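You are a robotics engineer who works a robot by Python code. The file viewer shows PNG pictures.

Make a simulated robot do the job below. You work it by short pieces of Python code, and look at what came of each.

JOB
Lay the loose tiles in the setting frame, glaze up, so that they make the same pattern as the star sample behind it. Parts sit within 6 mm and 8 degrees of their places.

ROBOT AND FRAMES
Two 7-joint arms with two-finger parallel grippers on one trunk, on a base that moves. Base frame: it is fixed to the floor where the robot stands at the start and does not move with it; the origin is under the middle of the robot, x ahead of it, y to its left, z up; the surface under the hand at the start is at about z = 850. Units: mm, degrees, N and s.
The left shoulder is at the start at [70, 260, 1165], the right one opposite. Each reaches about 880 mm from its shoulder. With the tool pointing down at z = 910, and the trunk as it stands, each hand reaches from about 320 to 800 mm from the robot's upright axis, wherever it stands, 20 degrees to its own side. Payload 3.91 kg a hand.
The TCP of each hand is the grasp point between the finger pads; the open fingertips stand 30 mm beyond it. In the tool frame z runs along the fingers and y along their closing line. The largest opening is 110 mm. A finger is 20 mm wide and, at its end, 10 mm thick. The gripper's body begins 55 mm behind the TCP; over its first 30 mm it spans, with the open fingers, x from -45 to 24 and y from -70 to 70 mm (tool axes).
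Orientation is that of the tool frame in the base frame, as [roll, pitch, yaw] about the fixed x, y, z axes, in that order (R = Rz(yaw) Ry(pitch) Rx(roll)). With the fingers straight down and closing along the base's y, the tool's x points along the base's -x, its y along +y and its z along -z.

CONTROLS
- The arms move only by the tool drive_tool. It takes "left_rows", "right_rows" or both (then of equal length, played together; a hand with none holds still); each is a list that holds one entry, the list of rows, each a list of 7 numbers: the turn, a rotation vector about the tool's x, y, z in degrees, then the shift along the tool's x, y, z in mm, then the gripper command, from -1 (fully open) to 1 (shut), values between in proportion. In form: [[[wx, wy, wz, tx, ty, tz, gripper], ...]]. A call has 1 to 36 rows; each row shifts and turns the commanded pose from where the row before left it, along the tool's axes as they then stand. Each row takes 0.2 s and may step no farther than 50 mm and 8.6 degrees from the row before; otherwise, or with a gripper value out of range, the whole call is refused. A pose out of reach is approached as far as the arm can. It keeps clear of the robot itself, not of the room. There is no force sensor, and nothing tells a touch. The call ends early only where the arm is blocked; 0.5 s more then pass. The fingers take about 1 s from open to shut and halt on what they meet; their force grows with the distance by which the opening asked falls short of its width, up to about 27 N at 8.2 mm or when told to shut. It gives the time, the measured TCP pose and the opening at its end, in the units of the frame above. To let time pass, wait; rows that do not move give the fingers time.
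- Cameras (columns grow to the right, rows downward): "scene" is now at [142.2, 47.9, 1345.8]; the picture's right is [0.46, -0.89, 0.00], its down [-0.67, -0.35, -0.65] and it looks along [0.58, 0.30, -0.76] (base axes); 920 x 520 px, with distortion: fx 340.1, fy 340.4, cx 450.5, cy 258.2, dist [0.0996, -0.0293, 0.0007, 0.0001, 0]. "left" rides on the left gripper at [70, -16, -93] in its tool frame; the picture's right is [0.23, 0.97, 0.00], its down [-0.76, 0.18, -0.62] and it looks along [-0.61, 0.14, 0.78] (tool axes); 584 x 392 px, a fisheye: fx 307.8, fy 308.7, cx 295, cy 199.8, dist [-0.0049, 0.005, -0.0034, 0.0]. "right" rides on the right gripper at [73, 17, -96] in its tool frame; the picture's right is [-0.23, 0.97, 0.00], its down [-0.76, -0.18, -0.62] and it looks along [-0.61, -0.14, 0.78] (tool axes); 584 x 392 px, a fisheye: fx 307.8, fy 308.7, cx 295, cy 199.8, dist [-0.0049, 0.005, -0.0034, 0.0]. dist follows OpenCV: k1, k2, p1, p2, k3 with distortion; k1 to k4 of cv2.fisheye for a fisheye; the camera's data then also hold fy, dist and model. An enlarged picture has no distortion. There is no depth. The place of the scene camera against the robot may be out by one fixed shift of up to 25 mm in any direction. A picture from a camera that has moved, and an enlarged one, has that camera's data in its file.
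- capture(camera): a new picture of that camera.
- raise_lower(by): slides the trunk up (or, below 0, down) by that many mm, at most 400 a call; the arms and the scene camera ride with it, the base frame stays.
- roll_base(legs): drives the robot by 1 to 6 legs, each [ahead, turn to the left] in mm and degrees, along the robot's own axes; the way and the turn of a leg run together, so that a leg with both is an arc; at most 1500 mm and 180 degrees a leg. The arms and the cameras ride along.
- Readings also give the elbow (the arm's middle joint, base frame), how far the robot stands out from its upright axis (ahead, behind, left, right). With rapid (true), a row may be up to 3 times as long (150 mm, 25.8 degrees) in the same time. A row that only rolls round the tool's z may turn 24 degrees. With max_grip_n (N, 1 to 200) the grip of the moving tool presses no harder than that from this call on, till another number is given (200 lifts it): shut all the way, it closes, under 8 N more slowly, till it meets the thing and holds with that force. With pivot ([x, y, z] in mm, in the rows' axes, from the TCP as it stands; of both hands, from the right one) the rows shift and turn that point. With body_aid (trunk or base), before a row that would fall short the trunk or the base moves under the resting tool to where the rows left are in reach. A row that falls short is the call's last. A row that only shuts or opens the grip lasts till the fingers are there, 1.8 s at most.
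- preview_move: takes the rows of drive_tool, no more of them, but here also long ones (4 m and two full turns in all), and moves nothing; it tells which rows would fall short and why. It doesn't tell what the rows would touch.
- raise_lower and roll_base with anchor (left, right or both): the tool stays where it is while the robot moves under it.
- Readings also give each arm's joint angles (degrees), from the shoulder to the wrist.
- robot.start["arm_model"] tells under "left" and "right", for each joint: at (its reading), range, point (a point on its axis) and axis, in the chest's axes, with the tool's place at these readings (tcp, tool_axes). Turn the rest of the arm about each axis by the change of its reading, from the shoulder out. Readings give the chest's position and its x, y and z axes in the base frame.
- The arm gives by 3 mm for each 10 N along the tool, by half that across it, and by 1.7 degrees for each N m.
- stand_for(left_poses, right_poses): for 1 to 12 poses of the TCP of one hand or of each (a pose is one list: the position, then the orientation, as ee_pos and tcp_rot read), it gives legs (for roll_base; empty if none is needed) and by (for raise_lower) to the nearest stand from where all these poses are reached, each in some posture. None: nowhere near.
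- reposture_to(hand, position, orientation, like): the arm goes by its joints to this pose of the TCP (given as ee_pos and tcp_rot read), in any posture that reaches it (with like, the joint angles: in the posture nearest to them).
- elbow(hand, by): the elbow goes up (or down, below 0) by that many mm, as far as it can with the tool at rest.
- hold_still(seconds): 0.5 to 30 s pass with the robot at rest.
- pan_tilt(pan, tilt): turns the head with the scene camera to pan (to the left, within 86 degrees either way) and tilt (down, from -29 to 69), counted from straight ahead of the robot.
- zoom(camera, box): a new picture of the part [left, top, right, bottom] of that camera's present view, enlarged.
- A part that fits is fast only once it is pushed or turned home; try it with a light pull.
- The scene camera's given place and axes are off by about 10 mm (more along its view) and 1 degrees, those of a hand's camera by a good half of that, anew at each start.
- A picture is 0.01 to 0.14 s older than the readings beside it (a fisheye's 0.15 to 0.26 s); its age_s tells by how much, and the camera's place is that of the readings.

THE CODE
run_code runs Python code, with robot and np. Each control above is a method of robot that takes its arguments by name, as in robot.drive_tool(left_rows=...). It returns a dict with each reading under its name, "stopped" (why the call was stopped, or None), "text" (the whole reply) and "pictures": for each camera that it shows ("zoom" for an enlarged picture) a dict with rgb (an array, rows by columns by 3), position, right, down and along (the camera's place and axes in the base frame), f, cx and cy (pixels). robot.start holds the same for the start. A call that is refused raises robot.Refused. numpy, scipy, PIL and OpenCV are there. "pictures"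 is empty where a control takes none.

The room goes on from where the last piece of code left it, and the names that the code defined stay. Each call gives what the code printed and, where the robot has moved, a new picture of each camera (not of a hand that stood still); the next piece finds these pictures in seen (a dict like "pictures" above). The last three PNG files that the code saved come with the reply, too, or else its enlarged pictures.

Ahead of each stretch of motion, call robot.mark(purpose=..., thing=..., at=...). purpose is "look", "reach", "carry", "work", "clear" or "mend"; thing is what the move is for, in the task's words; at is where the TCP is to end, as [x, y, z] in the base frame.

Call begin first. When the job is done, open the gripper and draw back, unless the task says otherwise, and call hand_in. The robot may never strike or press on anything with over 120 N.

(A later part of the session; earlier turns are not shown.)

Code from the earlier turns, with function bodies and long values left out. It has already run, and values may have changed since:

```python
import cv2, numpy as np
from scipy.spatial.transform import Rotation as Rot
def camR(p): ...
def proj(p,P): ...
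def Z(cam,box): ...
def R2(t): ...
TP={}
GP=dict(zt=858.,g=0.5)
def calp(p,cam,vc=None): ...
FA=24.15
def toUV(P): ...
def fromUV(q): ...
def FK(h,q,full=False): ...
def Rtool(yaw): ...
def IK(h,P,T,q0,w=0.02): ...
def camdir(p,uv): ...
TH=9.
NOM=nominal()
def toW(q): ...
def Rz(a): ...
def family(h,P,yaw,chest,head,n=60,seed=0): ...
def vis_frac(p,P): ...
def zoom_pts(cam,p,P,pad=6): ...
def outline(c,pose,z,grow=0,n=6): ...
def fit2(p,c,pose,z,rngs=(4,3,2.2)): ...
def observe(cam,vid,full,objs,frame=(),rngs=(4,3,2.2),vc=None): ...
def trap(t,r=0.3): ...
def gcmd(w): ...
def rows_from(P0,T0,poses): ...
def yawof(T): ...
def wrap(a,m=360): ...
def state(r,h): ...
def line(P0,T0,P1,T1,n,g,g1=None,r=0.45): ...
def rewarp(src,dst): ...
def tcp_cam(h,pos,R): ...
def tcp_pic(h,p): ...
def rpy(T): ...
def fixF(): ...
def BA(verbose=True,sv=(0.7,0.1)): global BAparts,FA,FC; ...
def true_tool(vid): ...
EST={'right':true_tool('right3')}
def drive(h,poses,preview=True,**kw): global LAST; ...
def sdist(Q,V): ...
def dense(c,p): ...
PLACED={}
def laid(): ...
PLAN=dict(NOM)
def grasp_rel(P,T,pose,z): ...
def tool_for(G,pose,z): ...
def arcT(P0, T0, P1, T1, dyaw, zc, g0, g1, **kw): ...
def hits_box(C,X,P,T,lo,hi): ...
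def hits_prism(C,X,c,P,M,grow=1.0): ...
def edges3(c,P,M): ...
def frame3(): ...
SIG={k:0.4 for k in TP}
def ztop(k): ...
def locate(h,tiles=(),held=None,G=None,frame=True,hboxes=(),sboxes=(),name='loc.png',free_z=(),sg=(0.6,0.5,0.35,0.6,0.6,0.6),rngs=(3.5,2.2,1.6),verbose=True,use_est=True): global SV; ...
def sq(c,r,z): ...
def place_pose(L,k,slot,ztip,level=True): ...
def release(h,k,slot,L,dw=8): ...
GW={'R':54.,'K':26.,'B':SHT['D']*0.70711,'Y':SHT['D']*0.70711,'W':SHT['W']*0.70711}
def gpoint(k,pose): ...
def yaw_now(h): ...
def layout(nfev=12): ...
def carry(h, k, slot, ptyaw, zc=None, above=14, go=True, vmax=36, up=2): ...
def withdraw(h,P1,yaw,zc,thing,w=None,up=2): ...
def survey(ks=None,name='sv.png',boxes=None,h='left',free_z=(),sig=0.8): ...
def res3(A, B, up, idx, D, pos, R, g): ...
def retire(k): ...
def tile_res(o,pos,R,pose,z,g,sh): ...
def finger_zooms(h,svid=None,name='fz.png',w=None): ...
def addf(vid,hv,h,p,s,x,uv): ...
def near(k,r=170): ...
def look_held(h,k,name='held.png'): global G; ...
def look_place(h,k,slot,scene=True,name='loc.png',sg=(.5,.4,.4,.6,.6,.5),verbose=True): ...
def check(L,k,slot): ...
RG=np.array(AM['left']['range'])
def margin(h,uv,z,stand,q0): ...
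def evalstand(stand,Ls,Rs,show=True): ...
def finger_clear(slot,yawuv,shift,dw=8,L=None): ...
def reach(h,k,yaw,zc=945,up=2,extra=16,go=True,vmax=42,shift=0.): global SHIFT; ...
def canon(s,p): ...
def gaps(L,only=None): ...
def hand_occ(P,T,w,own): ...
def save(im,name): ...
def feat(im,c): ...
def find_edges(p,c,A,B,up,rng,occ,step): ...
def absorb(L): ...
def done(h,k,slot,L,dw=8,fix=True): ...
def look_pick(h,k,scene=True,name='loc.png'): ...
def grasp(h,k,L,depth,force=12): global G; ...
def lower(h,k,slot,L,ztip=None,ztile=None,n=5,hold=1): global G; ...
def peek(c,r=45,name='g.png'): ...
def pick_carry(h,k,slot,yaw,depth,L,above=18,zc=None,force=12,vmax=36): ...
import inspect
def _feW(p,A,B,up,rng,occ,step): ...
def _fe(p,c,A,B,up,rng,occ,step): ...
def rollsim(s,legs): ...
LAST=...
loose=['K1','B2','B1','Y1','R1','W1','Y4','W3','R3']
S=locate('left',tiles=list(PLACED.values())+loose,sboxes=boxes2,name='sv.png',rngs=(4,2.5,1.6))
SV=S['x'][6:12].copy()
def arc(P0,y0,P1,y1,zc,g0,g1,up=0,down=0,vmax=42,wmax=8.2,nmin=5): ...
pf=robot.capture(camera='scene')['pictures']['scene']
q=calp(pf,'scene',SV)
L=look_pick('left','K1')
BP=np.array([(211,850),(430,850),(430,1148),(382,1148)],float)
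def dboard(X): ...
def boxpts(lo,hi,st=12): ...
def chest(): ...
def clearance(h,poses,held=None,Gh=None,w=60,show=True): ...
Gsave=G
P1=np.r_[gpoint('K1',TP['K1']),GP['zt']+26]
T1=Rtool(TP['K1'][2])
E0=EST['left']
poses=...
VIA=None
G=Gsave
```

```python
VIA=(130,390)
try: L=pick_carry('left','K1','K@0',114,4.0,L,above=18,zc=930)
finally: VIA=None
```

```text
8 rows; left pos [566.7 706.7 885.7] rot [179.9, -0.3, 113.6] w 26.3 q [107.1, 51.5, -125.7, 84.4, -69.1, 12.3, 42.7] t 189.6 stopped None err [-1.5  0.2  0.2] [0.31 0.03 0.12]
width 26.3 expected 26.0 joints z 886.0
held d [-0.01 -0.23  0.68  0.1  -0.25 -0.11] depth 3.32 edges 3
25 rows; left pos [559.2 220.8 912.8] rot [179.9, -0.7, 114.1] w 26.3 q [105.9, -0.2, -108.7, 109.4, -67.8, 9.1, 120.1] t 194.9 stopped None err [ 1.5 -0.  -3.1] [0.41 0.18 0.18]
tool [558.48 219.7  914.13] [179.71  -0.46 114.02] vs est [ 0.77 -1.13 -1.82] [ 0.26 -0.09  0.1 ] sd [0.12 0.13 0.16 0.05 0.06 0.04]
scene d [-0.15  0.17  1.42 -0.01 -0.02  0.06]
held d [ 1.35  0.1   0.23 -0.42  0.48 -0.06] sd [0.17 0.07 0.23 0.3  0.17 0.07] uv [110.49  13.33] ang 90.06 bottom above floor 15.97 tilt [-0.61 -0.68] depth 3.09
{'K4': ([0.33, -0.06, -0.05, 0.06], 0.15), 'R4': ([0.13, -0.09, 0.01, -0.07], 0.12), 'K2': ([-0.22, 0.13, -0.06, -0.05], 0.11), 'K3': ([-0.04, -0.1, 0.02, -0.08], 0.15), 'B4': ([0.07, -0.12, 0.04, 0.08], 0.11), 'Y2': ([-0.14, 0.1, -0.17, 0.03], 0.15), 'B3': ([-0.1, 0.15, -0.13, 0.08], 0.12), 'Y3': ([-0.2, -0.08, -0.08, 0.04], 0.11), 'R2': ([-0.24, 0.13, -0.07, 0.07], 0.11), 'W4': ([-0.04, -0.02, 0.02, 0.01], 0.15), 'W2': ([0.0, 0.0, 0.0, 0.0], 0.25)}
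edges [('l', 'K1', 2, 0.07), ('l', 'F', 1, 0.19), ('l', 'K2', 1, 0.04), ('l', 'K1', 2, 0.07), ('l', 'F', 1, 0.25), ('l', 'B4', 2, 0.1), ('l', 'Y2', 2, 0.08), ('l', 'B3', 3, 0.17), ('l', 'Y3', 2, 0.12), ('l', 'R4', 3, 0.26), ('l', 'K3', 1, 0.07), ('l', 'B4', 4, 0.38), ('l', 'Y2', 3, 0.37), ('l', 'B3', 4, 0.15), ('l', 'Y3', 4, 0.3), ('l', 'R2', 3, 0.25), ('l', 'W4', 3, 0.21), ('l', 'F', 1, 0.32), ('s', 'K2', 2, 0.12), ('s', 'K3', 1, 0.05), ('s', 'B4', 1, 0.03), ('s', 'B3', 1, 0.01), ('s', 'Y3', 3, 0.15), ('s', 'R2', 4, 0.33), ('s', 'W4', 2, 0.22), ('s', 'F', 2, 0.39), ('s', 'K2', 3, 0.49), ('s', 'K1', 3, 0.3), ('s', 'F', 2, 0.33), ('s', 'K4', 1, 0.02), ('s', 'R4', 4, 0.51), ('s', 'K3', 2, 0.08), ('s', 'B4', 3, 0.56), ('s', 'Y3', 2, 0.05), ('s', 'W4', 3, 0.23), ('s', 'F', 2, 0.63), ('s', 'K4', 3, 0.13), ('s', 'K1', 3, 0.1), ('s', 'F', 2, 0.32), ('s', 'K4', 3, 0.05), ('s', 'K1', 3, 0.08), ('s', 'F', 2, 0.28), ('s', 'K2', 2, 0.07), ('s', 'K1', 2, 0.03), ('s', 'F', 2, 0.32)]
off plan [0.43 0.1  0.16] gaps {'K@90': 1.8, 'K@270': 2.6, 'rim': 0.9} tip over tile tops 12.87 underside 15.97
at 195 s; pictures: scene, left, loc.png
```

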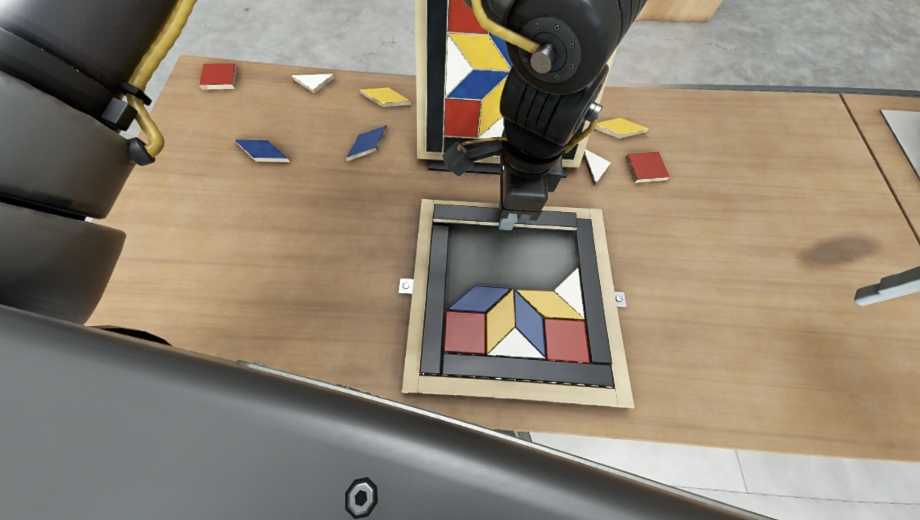

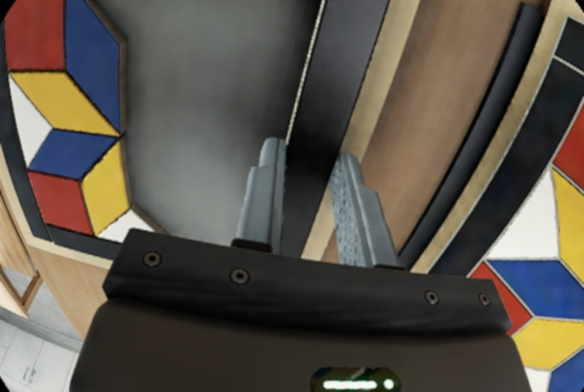

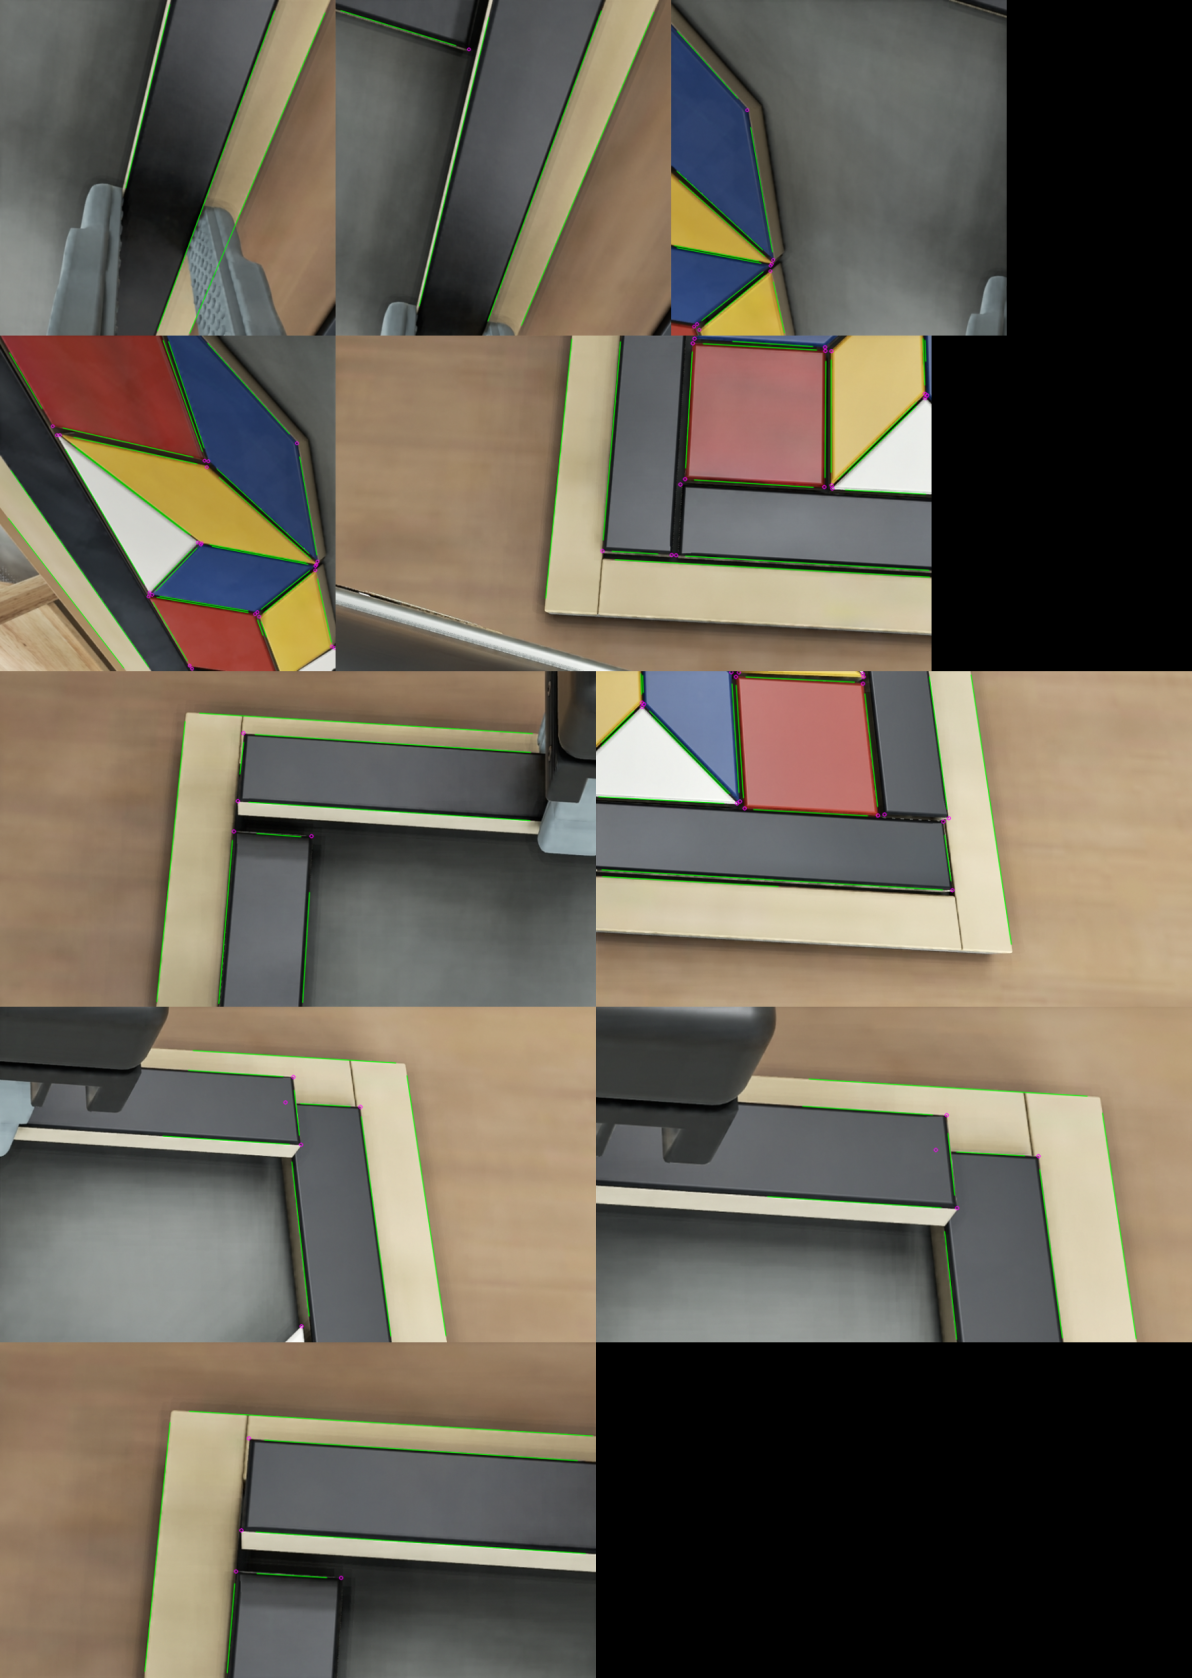

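```python
G=L['G']; L=look_place('left','K1','K@0',sg=(1.5,.4,.6,.6,.6,.5),name=None,verbose=False); check(L,'K1','K@0')
absorb(L); layout(); print(PLAN['K@0'],NOM['K@0']); check(L,'K1','K@0')
lower('left','K1','K@0',L,ztip=868.8,n=6)
L=look_place('left','K1','K@0',sg=(.4,.2,.3,.5,.5,.3),scene=True,verbose=False); e,g=check(L,'K1','K@0'); print(L['x'][12:18].round(2),np.degrees(L['O']['K1'][1][:2,2]@R2(FA)).round(2))
```

```text
off plan [0.3  0.51 0.04] gaps {'K@90': 1.8, 'K@270': 3.0, 'rim': 1.0} tip over tile tops 12.86 underside 16.14
[110.02438657  13.12077646  89.89757891] [109.59816  14.       90.     ]
off plan [0.33 0.62 0.04] gaps {'K@90': 1.8, 'K@270': 3.0, 'rim': 1.0} tip over tile tops 12.86 underside 16.14
7 rows; left pos [557.8 219.8 898.8] rot [179.9, -0.7, 114.1] w 26.3 q [104.1, -0.6, -109.7, 108.8, -67.4, 7.3, 119.8] t 196.4 stopped None err [-0.6  1.   0. ] [0.13 0.28 0.16]
off plan [-0.25  1.99 -0.02] gaps {'K@90': 1.4, 'K@270': 4.4, 'rim': 0.8} tip over tile tops -2.68 underside 0.6
[ 1.47 -0.08  0.01  0.09 -0.25  0.04] [-0.57 -0.21]
at 196 s; pictures: scene, left, loc.png
```

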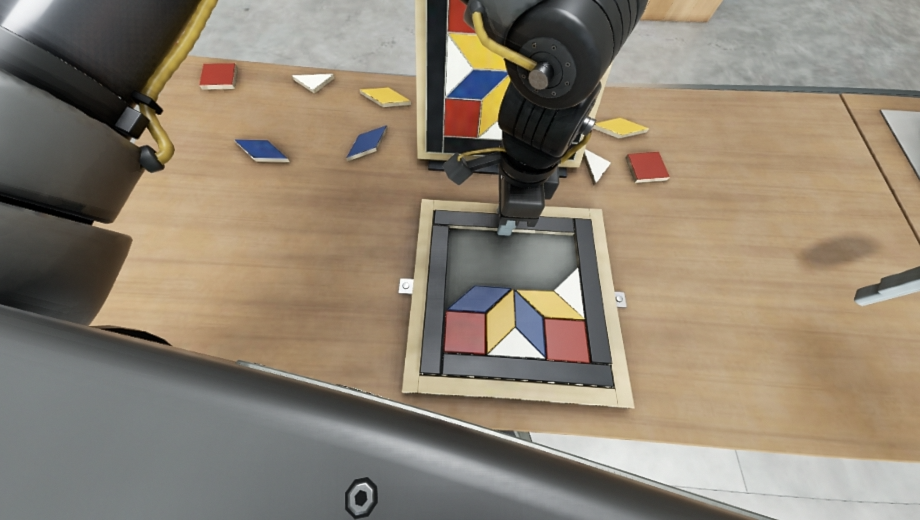

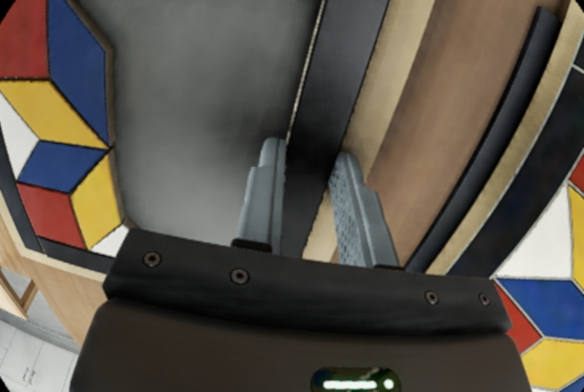

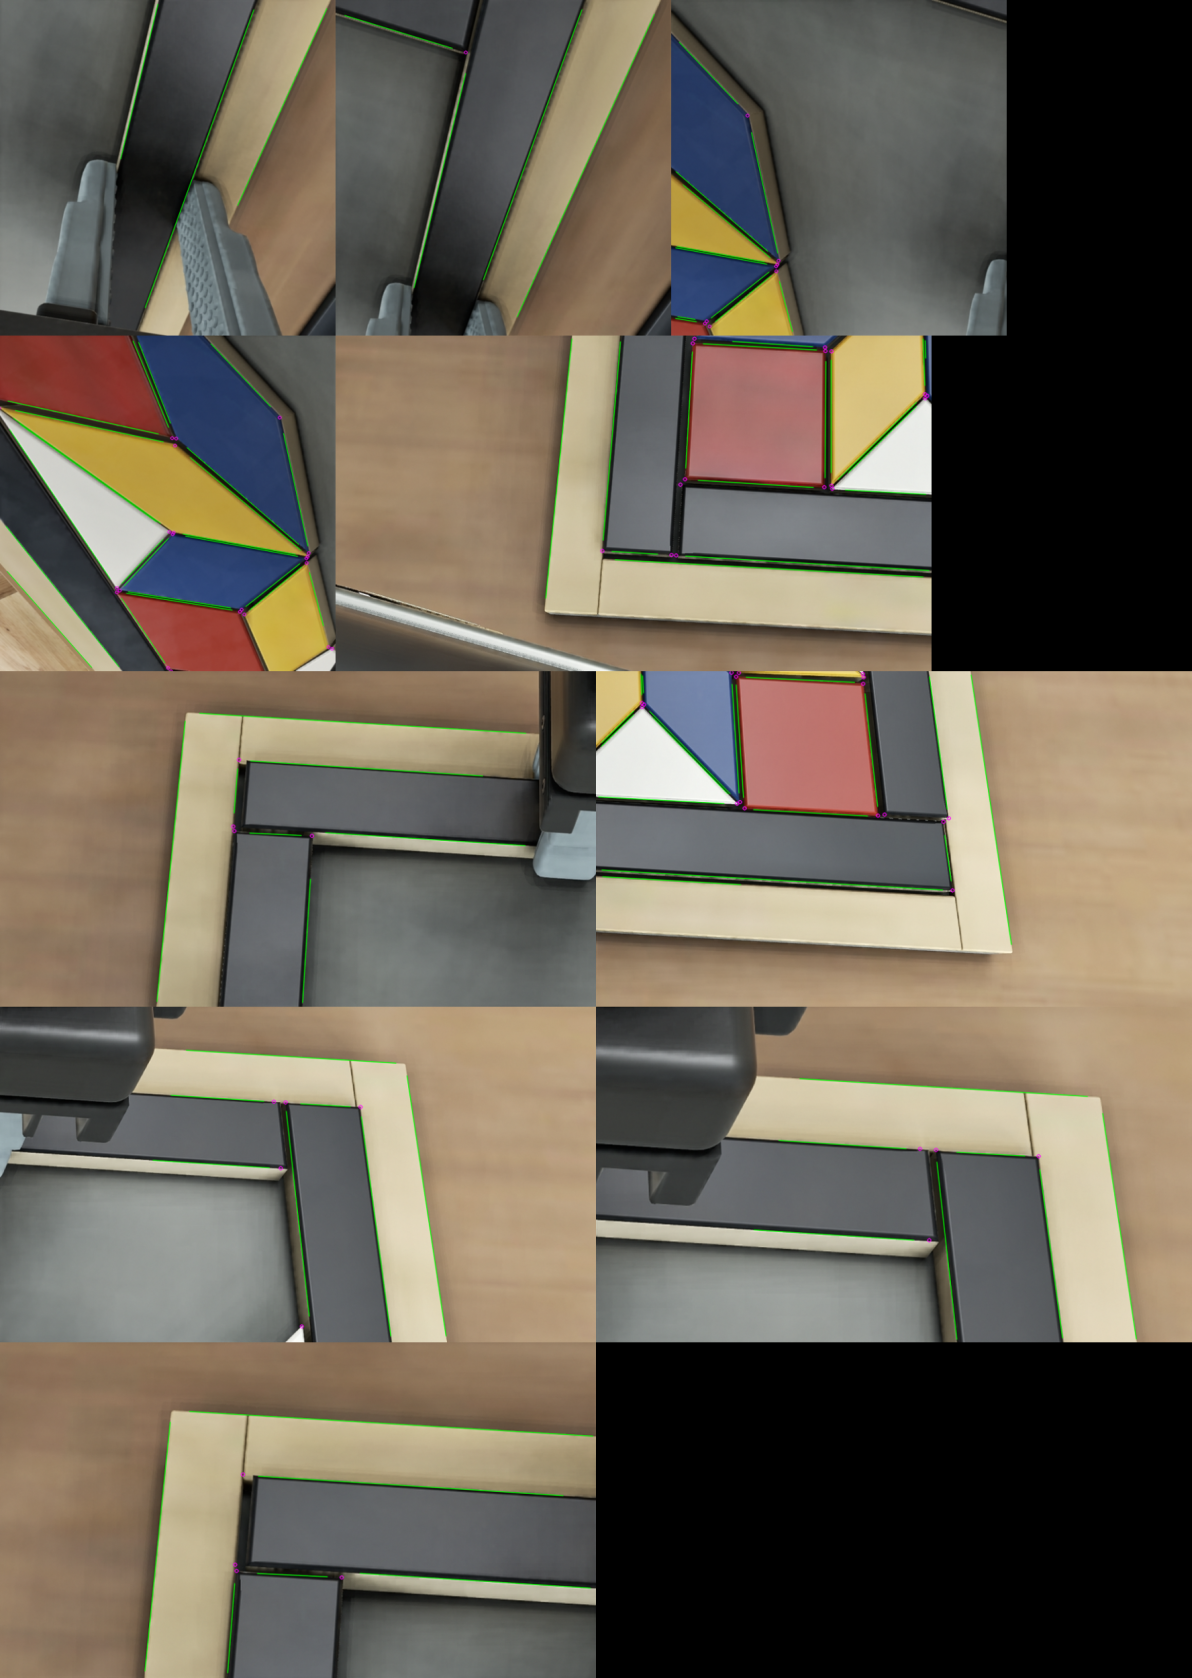

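```python
def armpts(h):
    c,Rc=chest(); P,T,pts,axs=FK(h,LAST[h+'_joint angles'],True); return pts@Rc.T+c+[0,0,2.9],axs@Rc.T
def wrist_view(h,box,name='a.png',rad=(50,60)):
    pf=robot.capture(camera='scene')['pictures']['scene']; q=calp(pf,'scene',SV); zp=Z('scene',box); zp.update({k:q[k] for k in('position','right','down','along')})
    pts,axs=armpts(h); im=zp['rgb'].copy()
    for j,col in((4,(255,0,0)),(5,(0,255,0)),(6,(0,200,255))):
        for s in range(-100,101,20):
            uv=proj(zp,(pts[j]+s*axs[j])[None])[0]; cv2.circle(im,tuple(np.round(uv).astype(int)),5 if s==0 else 2,col,-1)
            if s in(100,): cv2.putText(im,'+%d'%(j+1),tuple(np.round(uv).astype(int)),0,0.6,col,2)
    save(im,name); print(np.c_[toUV(pts),pts[:,2]].round()[3:],np.c_[axs[:,:2]@R2(FA),axs[:,2]].round(2)[3:]); return zp
zw=wrist_view('left',[400,0,720,240])
# the pose for Y1
c,Rc=chest(); P=np.r_[TP['Y1'][:2],885]; T=Rtool(TP['Y1'][2]+22.5); qY,e=IK('left',Rc.T@(P-c-[0,0,2.9]),Rc.T@T,np.array([103,25,-120,80,-70,14,70.])); _,_,pts,axs=FK('left',qY,True); pts=pts@Rc.T+c; axs=axs@Rc.T
print(qY.round(),e); print(np.c_[toUV(pts),pts[:,2]].round()[3:],np.c_[axs[:,:2]@R2(FA),axs[:,2]].round(2)[3:])
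```

```text
[[ 169.  219. 1251.]
 [  99.   13. 1164.]
 [ 108.    9. 1087.]
 [ 108.   10. 1032.]] [[ 0.3   0.28 -0.91]
 [-0.86  0.49 -0.12]
 [ 0.5   0.87  0.01]
 [-0.   -0.01  1.  ]]
[ 100.   22. -120.   68.  -69.   19.   70.] 0.003258533381161941
[[ 188.  370. 1215.]
 [ 351.  218. 1146.]
 [ 372.  231. 1072.]
 [ 372.  231. 1017.]] [[ 0.06  0.47 -0.88]
 [-0.8  -0.5  -0.32]
 [-0.53  0.85  0.  ]
 [ 0.    0.    1.  ]]
at 196 s; pictures: a.png
```

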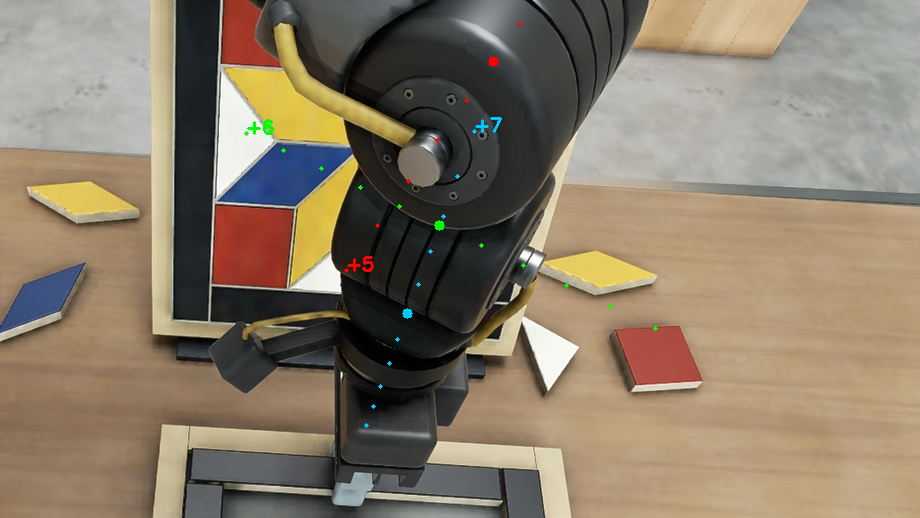

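```python
def cyl(c,a,r,s0,s1,n=20,m=5):
    e1=np.cross(a,[0.3,0.5,0.81]); e1/=np.linalg.norm(e1); e2=np.cross(a,e1); t=np.linspace(0,2*np.pi,n,endpoint=False)
    return np.concatenate([c+a*s+r*(np.cos(t)[:,None]*e1+np.sin(t)[:,None]*e2) for s in np.linspace(s0,s1,m)])
def wristpts(pts,axs):
    return {'j5':np.r_[cyl(pts[4],axs[4],43,-48,38),cyl(pts[4],axs[4],12,38,56)],'j6':np.r_[cyl(pts[5],axs[5],40,-42,42),cyl(pts[5],axs[5],14,-58,-42)],'j7':cyl(pts[6],axs[6],40,-40,45)}
im=zw['rgb'].copy(); W=wristpts(*armpts('left'))
for n,col in(('j5',(255,0,0)),('j6',(0,255,0)),('j7',(0,200,255))):
    cv2.polylines(im,[cv2.convexHull(np.round(proj(zw,W[n])).astype(np.int32))],True,col,1,cv2.LINE_AA)
save(im,'a.png')
def ray(zp,px): return camdir(zp,np.array([px],float))[0]@camR(zp)
def onface(zp,px):
    d=ray(zp,px); C=zp['position']; n=np.r_[R2(FA)@[1,0],-0.5745]; P0=np.r_[fromUV(np.array([222.,0])),865]; X=C+d*((P0-C)@n)/(d@n); return np.r_[toUV(X),X[2]].round(1)
for px in[(152,333),(151,150),(150,5),(513,355),(574,140)]: print(px,onface(zw,px))
```

```text
Traceback (most recent call last):
  File "code13", line 3, in camdir
    D=ray(p,uv)@np.linalg.inv(camR(p)); return D/np.linalg.norm(D,axis=1)[:,None]
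      ~~~^^^^^^
  File "code100", line 10, in ray
    def ray(zp,px): return camdir(zp,np.array([px],float))[0]@camR(zp)
                           ~~~~~~^^^^^^^^^^^^^^^^^^^^^^^^^
  File "code13", line 3, in camdir
    D=ray(p,uv)@np.linalg.inv(camR(p)); return D/np.linalg.norm(D,axis=1)[:,None]
      ~~~^^^^^^
  File "code100", line 10, in ray
    def ray(zp,px): return camdir(zp,np.array([px],float))[0]@camR(zp)
                                     ~~~~~~~~^^^^^^^^^^^^
ValueError: setting an array element with a sequence. The requested array would exceed the maximum number of dimension of 64.
at 196 s; pictures: a.png
```

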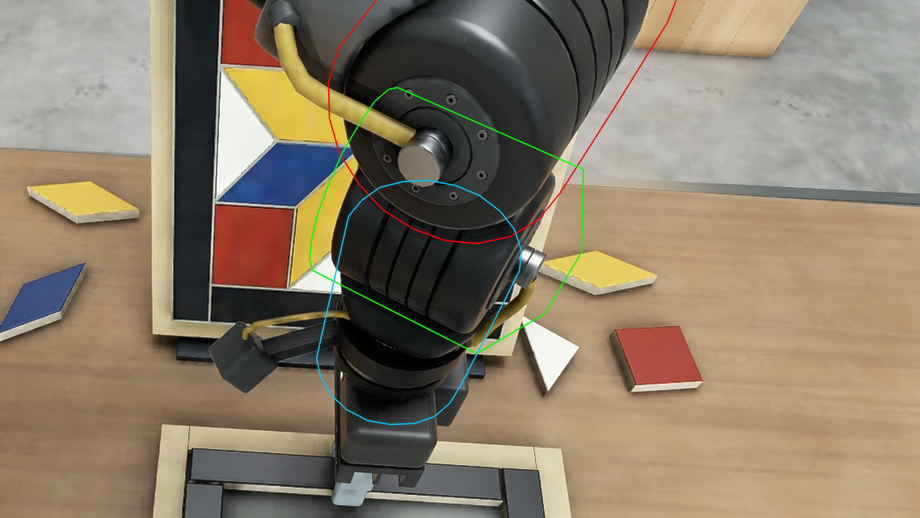

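```python
import linecache,re
found=[]
for i in range(1,100):
    s=''.join(linecache.getlines('code%d'%i))
    for m in re.finditer(r'^def ray\(.*\n(?:[ \t]+.*\n)*',s,re.M): found.append((i,m.group(0)))
for i,s in found: print(i,s)
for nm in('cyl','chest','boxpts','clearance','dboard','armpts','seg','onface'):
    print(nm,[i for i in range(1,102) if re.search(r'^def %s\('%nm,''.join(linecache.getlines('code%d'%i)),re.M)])
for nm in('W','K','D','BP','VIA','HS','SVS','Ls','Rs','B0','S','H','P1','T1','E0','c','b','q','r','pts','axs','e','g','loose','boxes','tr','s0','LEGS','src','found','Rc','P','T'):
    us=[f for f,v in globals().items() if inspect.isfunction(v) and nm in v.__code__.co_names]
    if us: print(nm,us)
```

```text
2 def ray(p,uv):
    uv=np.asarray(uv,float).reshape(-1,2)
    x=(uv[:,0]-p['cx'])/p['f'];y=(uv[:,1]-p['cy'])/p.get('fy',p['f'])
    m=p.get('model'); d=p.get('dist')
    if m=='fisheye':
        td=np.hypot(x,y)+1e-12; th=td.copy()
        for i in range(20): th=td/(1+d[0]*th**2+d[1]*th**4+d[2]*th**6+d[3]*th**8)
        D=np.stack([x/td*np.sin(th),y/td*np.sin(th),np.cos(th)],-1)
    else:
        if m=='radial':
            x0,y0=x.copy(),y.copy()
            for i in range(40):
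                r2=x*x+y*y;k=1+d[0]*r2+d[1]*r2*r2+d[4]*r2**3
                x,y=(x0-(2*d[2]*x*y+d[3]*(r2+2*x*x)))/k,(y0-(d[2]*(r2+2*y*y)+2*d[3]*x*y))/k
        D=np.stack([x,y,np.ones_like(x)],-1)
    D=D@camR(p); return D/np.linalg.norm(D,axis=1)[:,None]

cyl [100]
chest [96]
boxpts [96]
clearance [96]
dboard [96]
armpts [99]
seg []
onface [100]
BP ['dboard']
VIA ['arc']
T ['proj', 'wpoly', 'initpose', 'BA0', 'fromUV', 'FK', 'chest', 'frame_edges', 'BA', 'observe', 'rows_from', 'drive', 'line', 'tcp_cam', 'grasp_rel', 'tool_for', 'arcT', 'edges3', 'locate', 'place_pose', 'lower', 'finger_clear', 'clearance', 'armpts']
at 196 s; pictures: none, as the robot has not moved
```

```python
exec(found[-1][1])
def onface(zp,px):
    d=ray(zp,px)[0]; C=zp['position']; n=np.r_[R2(FA)@[1,0],-0.5745]; P0=np.r_[fromUV(np.array([222.,0])),865]; X=C+d*((P0-C)@n)/(d@n); return np.r_[toUV(X),X[2]].round(1)
for px in[(152,333),(151,150),(150,5),(513,355),(574,140)]: print(px,onface(zw,px))
def wristpts(pts,axs):
    return {'j5':np.r_[cyl(pts[4],axs[4],39,-45,36),cyl(pts[4],axs[4],10,36,54)],'j6':np.r_[cyl(pts[5],axs[5],37,-35,35),cyl(pts[5],axs[5],12,-52,-35)],'j7':cyl(pts[6],axs[6],36,-40,45)}
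def clearance(h,poses,held=None,Gh=None,w=60,show=True,q0=None):
    cy=-16 if h=='left' else 17
    parts={'fingers':boxpts([-10,-w/2-18,-55],[10,w/2+18,30]),'body':np.r_[boxpts([-26,-72,-100],[26,72,-53]),boxpts([-46,-22,-95],[0,22,-53])],'camera':boxpts([30,cy-25,-140],[100,cy+25,-75])}
    c,Rc=chest(); q=np.array(LAST[h+'_joint angles'] if q0 is None else q0); out={}; mm=[]
    for i,(P,T,g) in enumerate(poses):
        d={n:dboard(P+X@T.T).min() for n,X in parts.items()}
        if held:
            V=edges3(held[0],P+T@Gh['o'],T@Gh['M'])[0]; V=np.concatenate([V+(np.roll(V,-1,0)-V)*t for t in np.linspace(0,1,12)]); d['tile']=dboard(np.r_[V,V-[0,0,9]]).min()
        q,e=IK(h,Rc.T@(P-c-[0,0,2.9]),Rc.T@T,q); _,_,pts,axs=FK(h,q,True); pts=pts@Rc.T+c+[0,0,2.9]; axs=axs@Rc.T
        for n,X in wristpts(pts,axs).items(): d[n]=dboard(X).min()
        d['forearm']=dboard(pts[3]+(pts[4]-pts[3])*np.linspace(0,0.8,12)[:,None]).min()-50
        for n,v in d.items():
            if n not in out or v<out[n][0]: out[n]=(round(float(v)),i)
        mm.append(np.minimum(q-RG[:,0],RG[:,1]-q).min())
    if show: print('clearance to the board',out,'joint margin',round(min(mm)),'q end',q.round())
    return min(v[0] for v in out.values())
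for VIA in((100,330),(150,330),(130,400)):
    poses=reach('left','Y1',TP['Y1'][2]+22.5,zc=935,go=False); print(VIA,len(poses)); clearance('left',poses,w=54)
VIA=None
P=np.r_[TP['Y1'][:2],885]
for tl in(0,6,10): clearance('left',[(P+[0,0,z],Rtool(TP['Y1'][2]+22.5)@Rot.from_euler('y',-tl,degrees=True).as_matrix(),0) for z in(0,26,50)],w=54,q0=qY)
```

```text
(152, 333) [224.1 158.1 868.6]
(151, 150) [285.8 158.3 976. ]
(150, 5) [ 324.7  158.5 1043.8]
(513, 355) [ 224.2 -116.7  868.9]
(574, 140) [ 296.5 -117.1  994.7]
(100, 330) 19
clearance to the board {'fingers': (48, 18), 'body': (17, 16), 'camera': (88, 18), 'j5': (29, 17), 'j6': (16, 16), 'j7': (31, 18), 'forearm': (64, 16)} joint margin 13 q end [ 105.   22. -124.   69.  -68.   22.   72.]
(150, 330) 19
clearance to the board {'fingers': (35, 8), 'body': (17, 16), 'camera': (88, 18), 'j5': (29, 17), 'j6': (16, 16), 'j7': (31, 18), 'forearm': (64, 17)} joint margin 14 q end [ 105.   22. -124.   70.  -67.   23.   72.]
(130, 400) 20
clearance to the board {'fingers': (48, 19), 'body': (17, 17), 'camera': (88, 19), 'j5': (29, 18), 'j6': (16, 17), 'j7': (31, 19), 'forearm': (64, 19)} joint margin 12 q end [ 104.   22. -123.   69.  -68.   22.   71.]
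clearance to the board {'fingers': (48, 2), 'body': (17, 0), 'camera': (88, 2), 'j5': (19, 0), 'j6': (17, 2), 'j7': (31, 2), 'forearm': (55, 0)} joint margin 11 q end [ 105.   22. -120.   69.  -73.   22.   69.]
clearance to the board {'fingers': (45, 2), 'body': (23, 2), 'camera': (95, 0), 'j5': (42, 0), 'j6': (36, 0), 'j7': (41, 0), 'forearm': (81, 0)} joint margin 15 q end [ 105.   27. -117.   73.  -69.   21.   70.]
clearance to the board {'fingers': (43, 2), 'body': (27, 2), 'camera': (100, 2), 'j5': (58, 0), 'j6': (49, 0), 'j7': (48, 2), 'forearm': (97, 0)} joint margin 18 q end [ 104.   30. -115.   75.  -66.   20.   71.]
at 196 s; pictures: none, as the robot has not moved
```

```python
exec(inspect.getsource(dboard).replace('-121-uv','-119-uv').replace('uv[:,1]-164','uv[:,1]-160'))
evalstand((-303.5,88,-11.6,0),['W@90','W@0'],['W@90','W@0','Y@337','R@315'])
Pk,M=L['O']['K1']; L['O']['K1']=(Pk-2.6*L['T'][:,0],M); check(L,'K1','K@0')
L['tiles']={}
done('left','K1','K@0',L,fix=False)
VIA=(125,370)
try:
    poses=reach('left','Y1',TP['Y1'][2]+22.5,zc=935,go=False); assert clearance('left',poses,w=54)>=19
    reach('left','Y1',TP['Y1'][2]+22.5,zc=935)
finally: VIA=None
L=look_pick('left','Y1')
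```

```text
(-303.5, 88, -11.6, 0) {'lW@90': (6, -33), 'lW@0': (18, -13), 'rW@90': (8, 56), 'rW@0': (20, 38), 'rY@337': (19, 43), 'rR@315': (19, 35)}
off plan [-0.26 -0.61 -0.02] gaps {'K@90': 1.4, 'K@270': 1.8, 'rim': 1.5} tip over tile tops -2.68 underside 0.57
1 rows; left pos [558.  219.8 898.7] rot [179.9, -0.7, 114.1] w 34.1 q [104.1, -0.7, -109.7, 108.7, -67.4, 7.4, 119.7] t 197.2 stopped None err [-0.1  0.6  0.1] [0.11 0.27 0.14]
clearance to the board {'fingers': (52, 19), 'body': (21, 17), 'camera': (92, 19), 'j5': (32, 19), 'j6': (20, 17), 'j7': (35, 19), 'forearm': (67, 19)} joint margin 13 q end [ 104.   22. -124.   69.  -68.   22.   71.]
20 rows; left pos [707.2 527.8 910.9] rot [-179.7, -0.1, 126.4] w 53.3 q [103.9, 22.0, -122.2, 68.9, -69.4, 21.7, 70.7] t 201.5 stopped None err [-0.1  1.3 -0.6] [-0.1   0.3   0.22]
tool [707.76 526.29 910.47] [-179.6    -0.2   126.16] vs est [ 0.49 -0.2  -1.  ] [-0.08  0.44 -0.01] sd [0.32 0.33 0.31 0.1  0.09 0.09]
{'Y1': ([-0.14, 0.13, 0.1, 0.07], 0.32), 'B1': ([0.01, 0.3, -0.12, -0.05], 0.31)}
edges [('l', 'Y1', 4, 0.2), ('l', 'B1', 4, 0.12)]
z: fit 910.5 reading 910.9 picture 911.5 joints 911.6
at 202 s; pictures: scene, left, loc.png
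```

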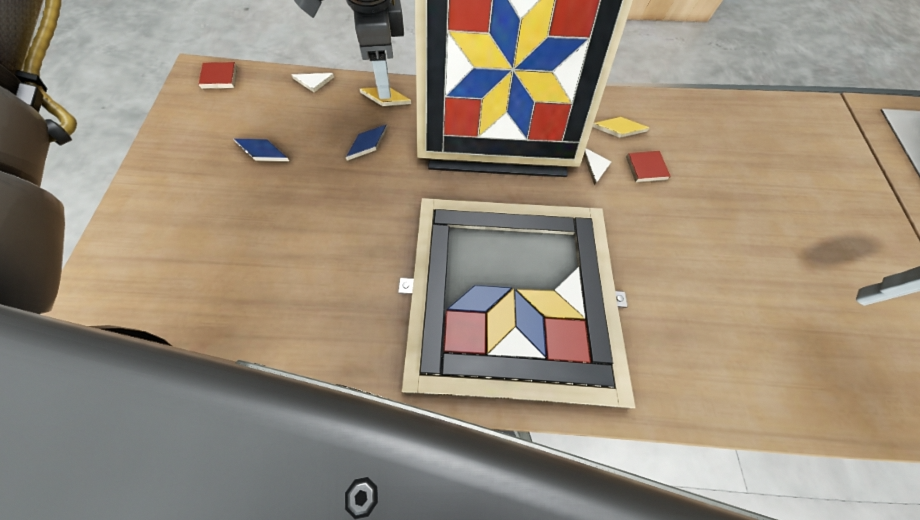

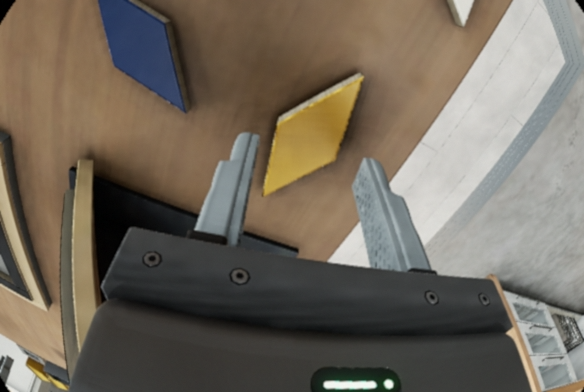

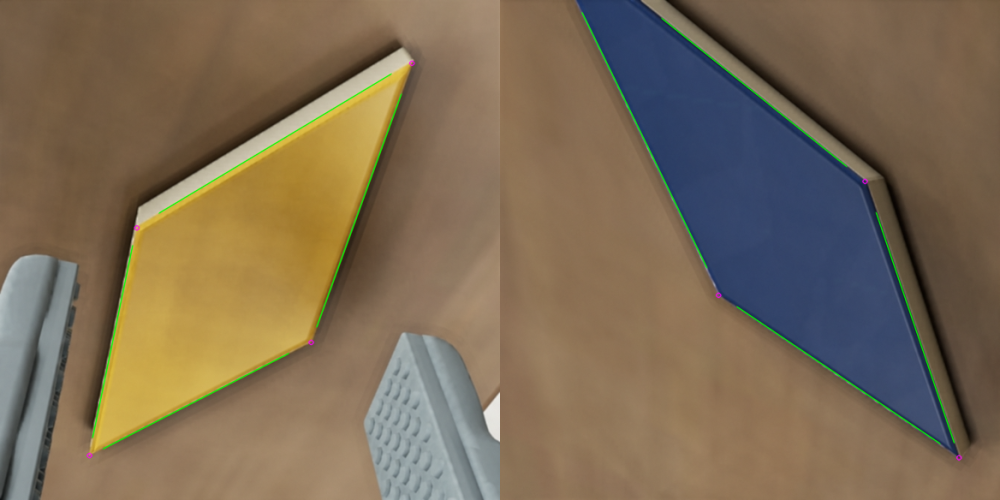

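```python
def pick_carry(h,k,slot,yaw,depth,L,above=18,zc=None,force=12,vmax=36,via=None,cmin=18):
    global VIA
    grasp(h,k,L,depth,force); H=look_held(h,k,None)
    assert abs(LAST[h+'_width']-GW[k[0]])<2.0 and 30-H['G']['o'][2]>2.9
    VIA=via
    try:
        assert clearance(h,carry(h,k,slot,yaw,above=above,vmax=vmax,zc=zc,go=False),k,G,w=GW[k[0]])>=cmin
        carry(h,k,slot,yaw,above=above,vmax=vmax,zc=zc)
    finally: VIA=None
    assert abs(LAST[h+'_width']-GW[k[0]])<2.0,'lost'
    L=look_place(h,k,slot); check(L,k,slot); return L
def reach2(h,k,yaw,via=None,cmin=18,**kw):
    global VIA
    VIA=via
    try:
        assert clearance(h,reach(h,k,yaw,go=False,**kw),w=GW[k[0]]+kw.get('extra',16))>=cmin
        reach(h,k,yaw,**kw)
    finally: VIA=None
L=pick_carry('left','Y1','Y@67',114,4.8,L,zc=930,via=(150,330))
```

```text
8 rows; left pos [706.4 526.7 885.5] rot [179.8, -0.1, 126.2] w 37.4 q [101.2, 22.3, -121.9, 69.1, -67.5, 19.1, 71.2] t 204.3 stopped None err [-0.7  0.1  0.8] [ 0.2  -0.1  -0.08]
width 37.4 expected 37.6 joints z 885.6
held d [ 0.29 -0.19 -0.47 -0.01 -0.22 -0.14] depth 5.27 edges 3
clearance to the board {'fingers': (54, 2), 'body': (21, 0), 'camera': (92, 1), 'tile': (23, 1), 'j5': (24, 0), 'j6': (20, 0), 'j7': (35, 0), 'forearm': (59, 0)} joint margin 7 q end [ 107.   -2. -105.  130.  -67.    3.  141.]
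22 rows; left pos [462.  218.5 913.5] rot [179.8, -0.2, 114.3] w 37.4 q [106.5, -2.0, -105.7, 129.7, -67.4, 2.8, 141.6] t 208.9 stopped None err [ 0.3  2.4 -0.5] [ 0.06 -0.2   0.27]
tool [461.92 216.09 913.75] [179.76  -0.21 114.17] vs est [ 0.18  0.04 -0.25] [ 0.09 -0.23  0.14] sd [0.12 0.1  0.11 0.06 0.06 0.04]
scene d [ 0.02  0.11  1.47 -0.02 -0.04  0.04]
held d [-0.   -0.13  0.09  0.36  0.13  0.11] sd [0.14 0.14 0.31 0.43 0.39 0.22] uv [20.68 48.35] ang 67.56 bottom above floor 17.66 tilt [ 0.11 -0.12] depth 5.18
{'K4': ([0.09, 0.05, 0.0, 0.01], 0.17), 'R4': ([-0.02, -0.1, 0.01, 0.04], 0.13), 'K2': ([0.02, 0.06, -0.03, -0.06], 0.13), 'K3': ([-0.03, -0.02, 0.01, -0.05], 0.15), 'B4': ([-0.29, -0.05, -0.08, -0.01], 0.16), 'Y2': ([0.0, -0.0, 0.0, 0.0], 0.25), 'B3': ([0.09, -0.14, 0.05, -0.0], 0.12), 'Y3': ([-0.29, -0.03, -0.1, 0.08], 0.12), 'R2': ([-0.07, -0.03, -0.05, 0.13], 0.1), 'W4': ([-0.15, 0.1, 0.0, 0.01], 0.15), 'W2': ([0.0, 0.0, 0.0, -0.0], 0.25), 'K1': ([0.24, 0.11, 0.06, 0.0], 0.14)}
edges [('l', 'K2', 1, 0.23), ('l', 'B3', 2, 0.07), ('l', 'Y3', 1, 0.19), ('l', 'K1', 1, 0.02), ('l', 'Y1', 3, 0.05), ('l', 'K2', 2, 0.28), ('l', 'B3', 1, 0.09), ('l', 'K1', 1, 0.01), ('l', 'Y1', 2, 0.07), ('l', 'F', 1, 0.09), ('l', 'K2', 2, 0.24), ('l', 'K1', 3, 0.05), ('l', 'Y1', 2, 0.08), ('l', 'F', 3, 0.25), ('l', 'K2', 1, 0.07), ('l', 'K3', 1, 0.04), ('l', 'B3', 3, 0.12), ('l', 'Y3', 3, 0.19), ('l', 'R2', 4, 0.31), ('l', 'W4', 2, 0.15), ('l', 'K3', 1, 0.05), ('l', 'Y3', 1, 0.03), ('l', 'R2', 3, 0.24), ('l', 'W4', 2, 0.18), ('l', 'F', 1, 0.42), ('s', 'K2', 2, 0.08), ('s', 'K3', 1, 0.05), ('s', 'B4', 1, 0.02), ('s', 'B3', 1, 0.06), ('s', 'Y3', 3, 0.15), ('s', 'R2', 4, 0.25), ('s', 'W4', 2, 0.14), ('s', 'F', 2, 0.35), ('s', 'K2', 1, 0.37), ('s', 'Y1', 2, 0.38), ('s', 'F', 2, 0.24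), ('s', 'K4', 1, 0.01), ('s', 'R4', 4, 0.61), ('s', 'K3', 2, 0.07), ('s', 'B4', 3, 0.2), ('s', 'Y3', 2, 0.15), ('s', 'W4', 3, 0.33), ('s', 'F', 2, 0.66), ('s', 'K4', 3, 0.07), ('s', 'K1', 2, 0.11), ('s', 'F', 2, 0.41)]
off plan [ 0.16 -0.05  0.03] gaps {'B@112': 1.8, 'Y@157': 4.5, 'K@90': 3.7} tip over tile tops 12.49 underside 17.66
at 209 s; pictures: scene, left, loc.png
```

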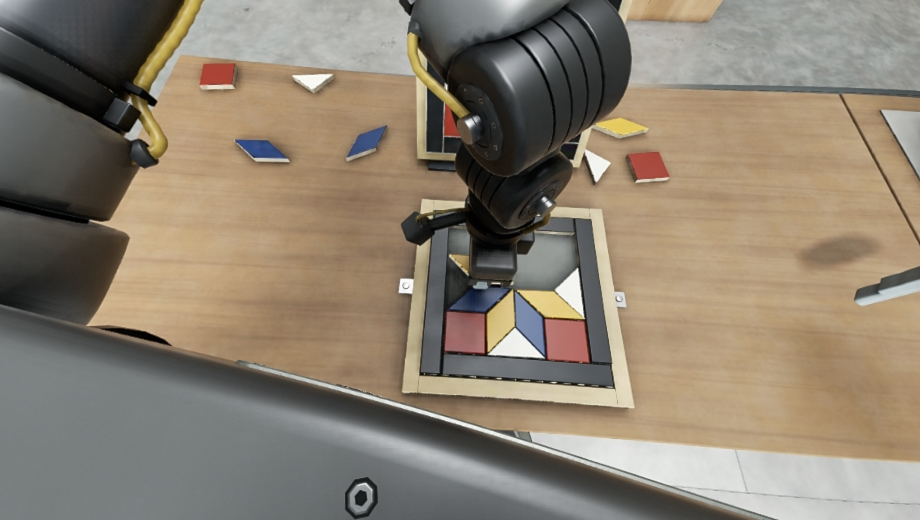

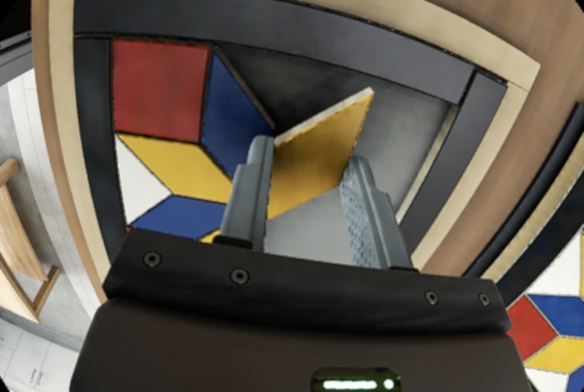

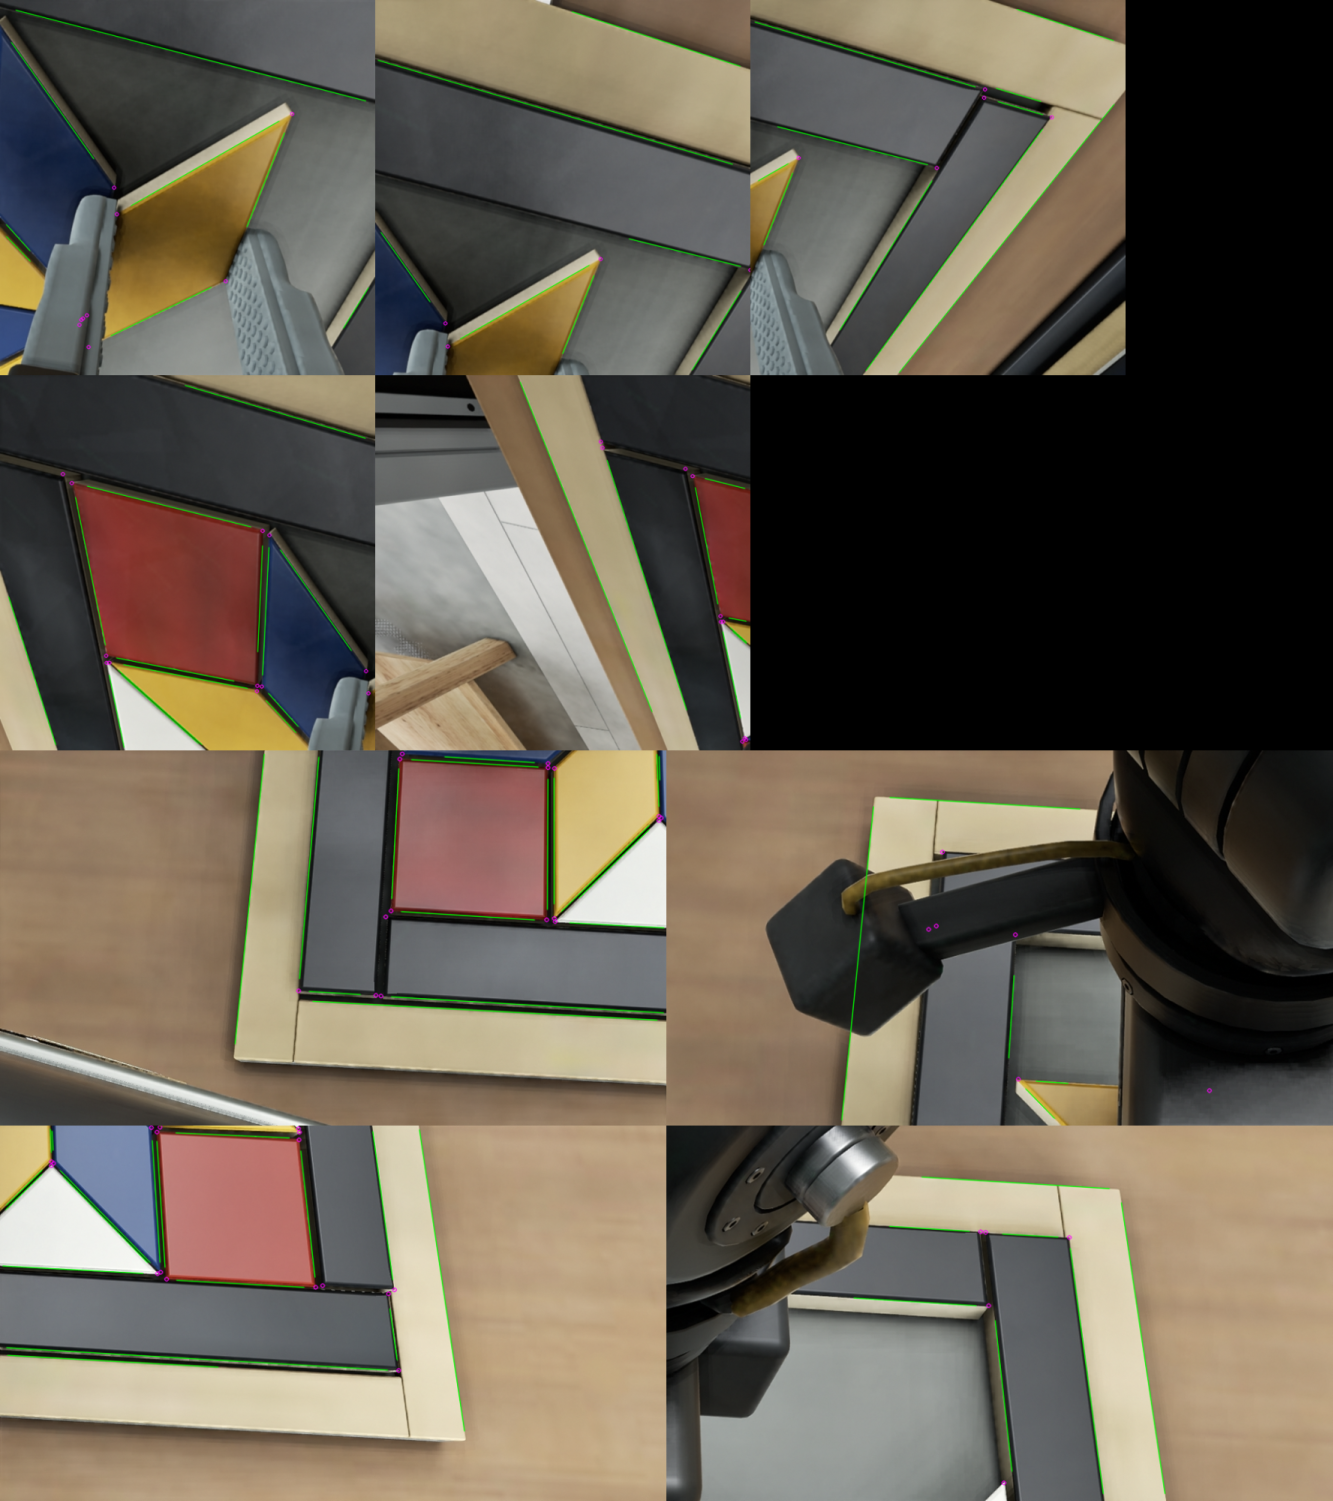

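```python
SV=SV+0.7*(L['x'][6:12]-SV)
absorb(L); layout(); print(PLAN['Y@67'],NOM['Y@67']); check(L,'Y1','Y@67')
lower('left','Y1','Y@67',L,ztip=GP['zf']+TH+1.0)
L=look_place('left','Y1','Y@67',sg=(.3,.2,.3,.5,.5,.3),scene=False,verbose=False); e,g=check(L,'Y1','Y@67'); print(L['x'][12:18].round(2))
```

```text
[20.52076382 48.45236775 67.59123582] [19.79898987 47.79898987 67.5       ]
off plan [ 0.16 -0.11 -0.03] gaps {'B@112': 1.8, 'Y@157': 4.5, 'K@90': 3.7} tip over tile tops 12.49 underside 17.66
6 rows; left pos [461.7 217.5 901.7] rot [179.9, -0.2, 114.3] w 37.4 q [105.0, -2.4, -106.8, 129.2, -67.4, 1.1, 141.2] t 210.3 stopped None err [-0.1  1.3 -0.6] [0.08 0.06 0.1 ]
off plan [ 0.26  0.2  -0.12] gaps {'B@112': 1.9, 'Y@157': 4.9, 'K@90': 3.5} tip over tile tops 0.52 underside 5.74
[ 0.04  0.02 -0.04  0.11 -0.08  0.1 ]
at 210 s; pictures: scene, left, loc.png
```

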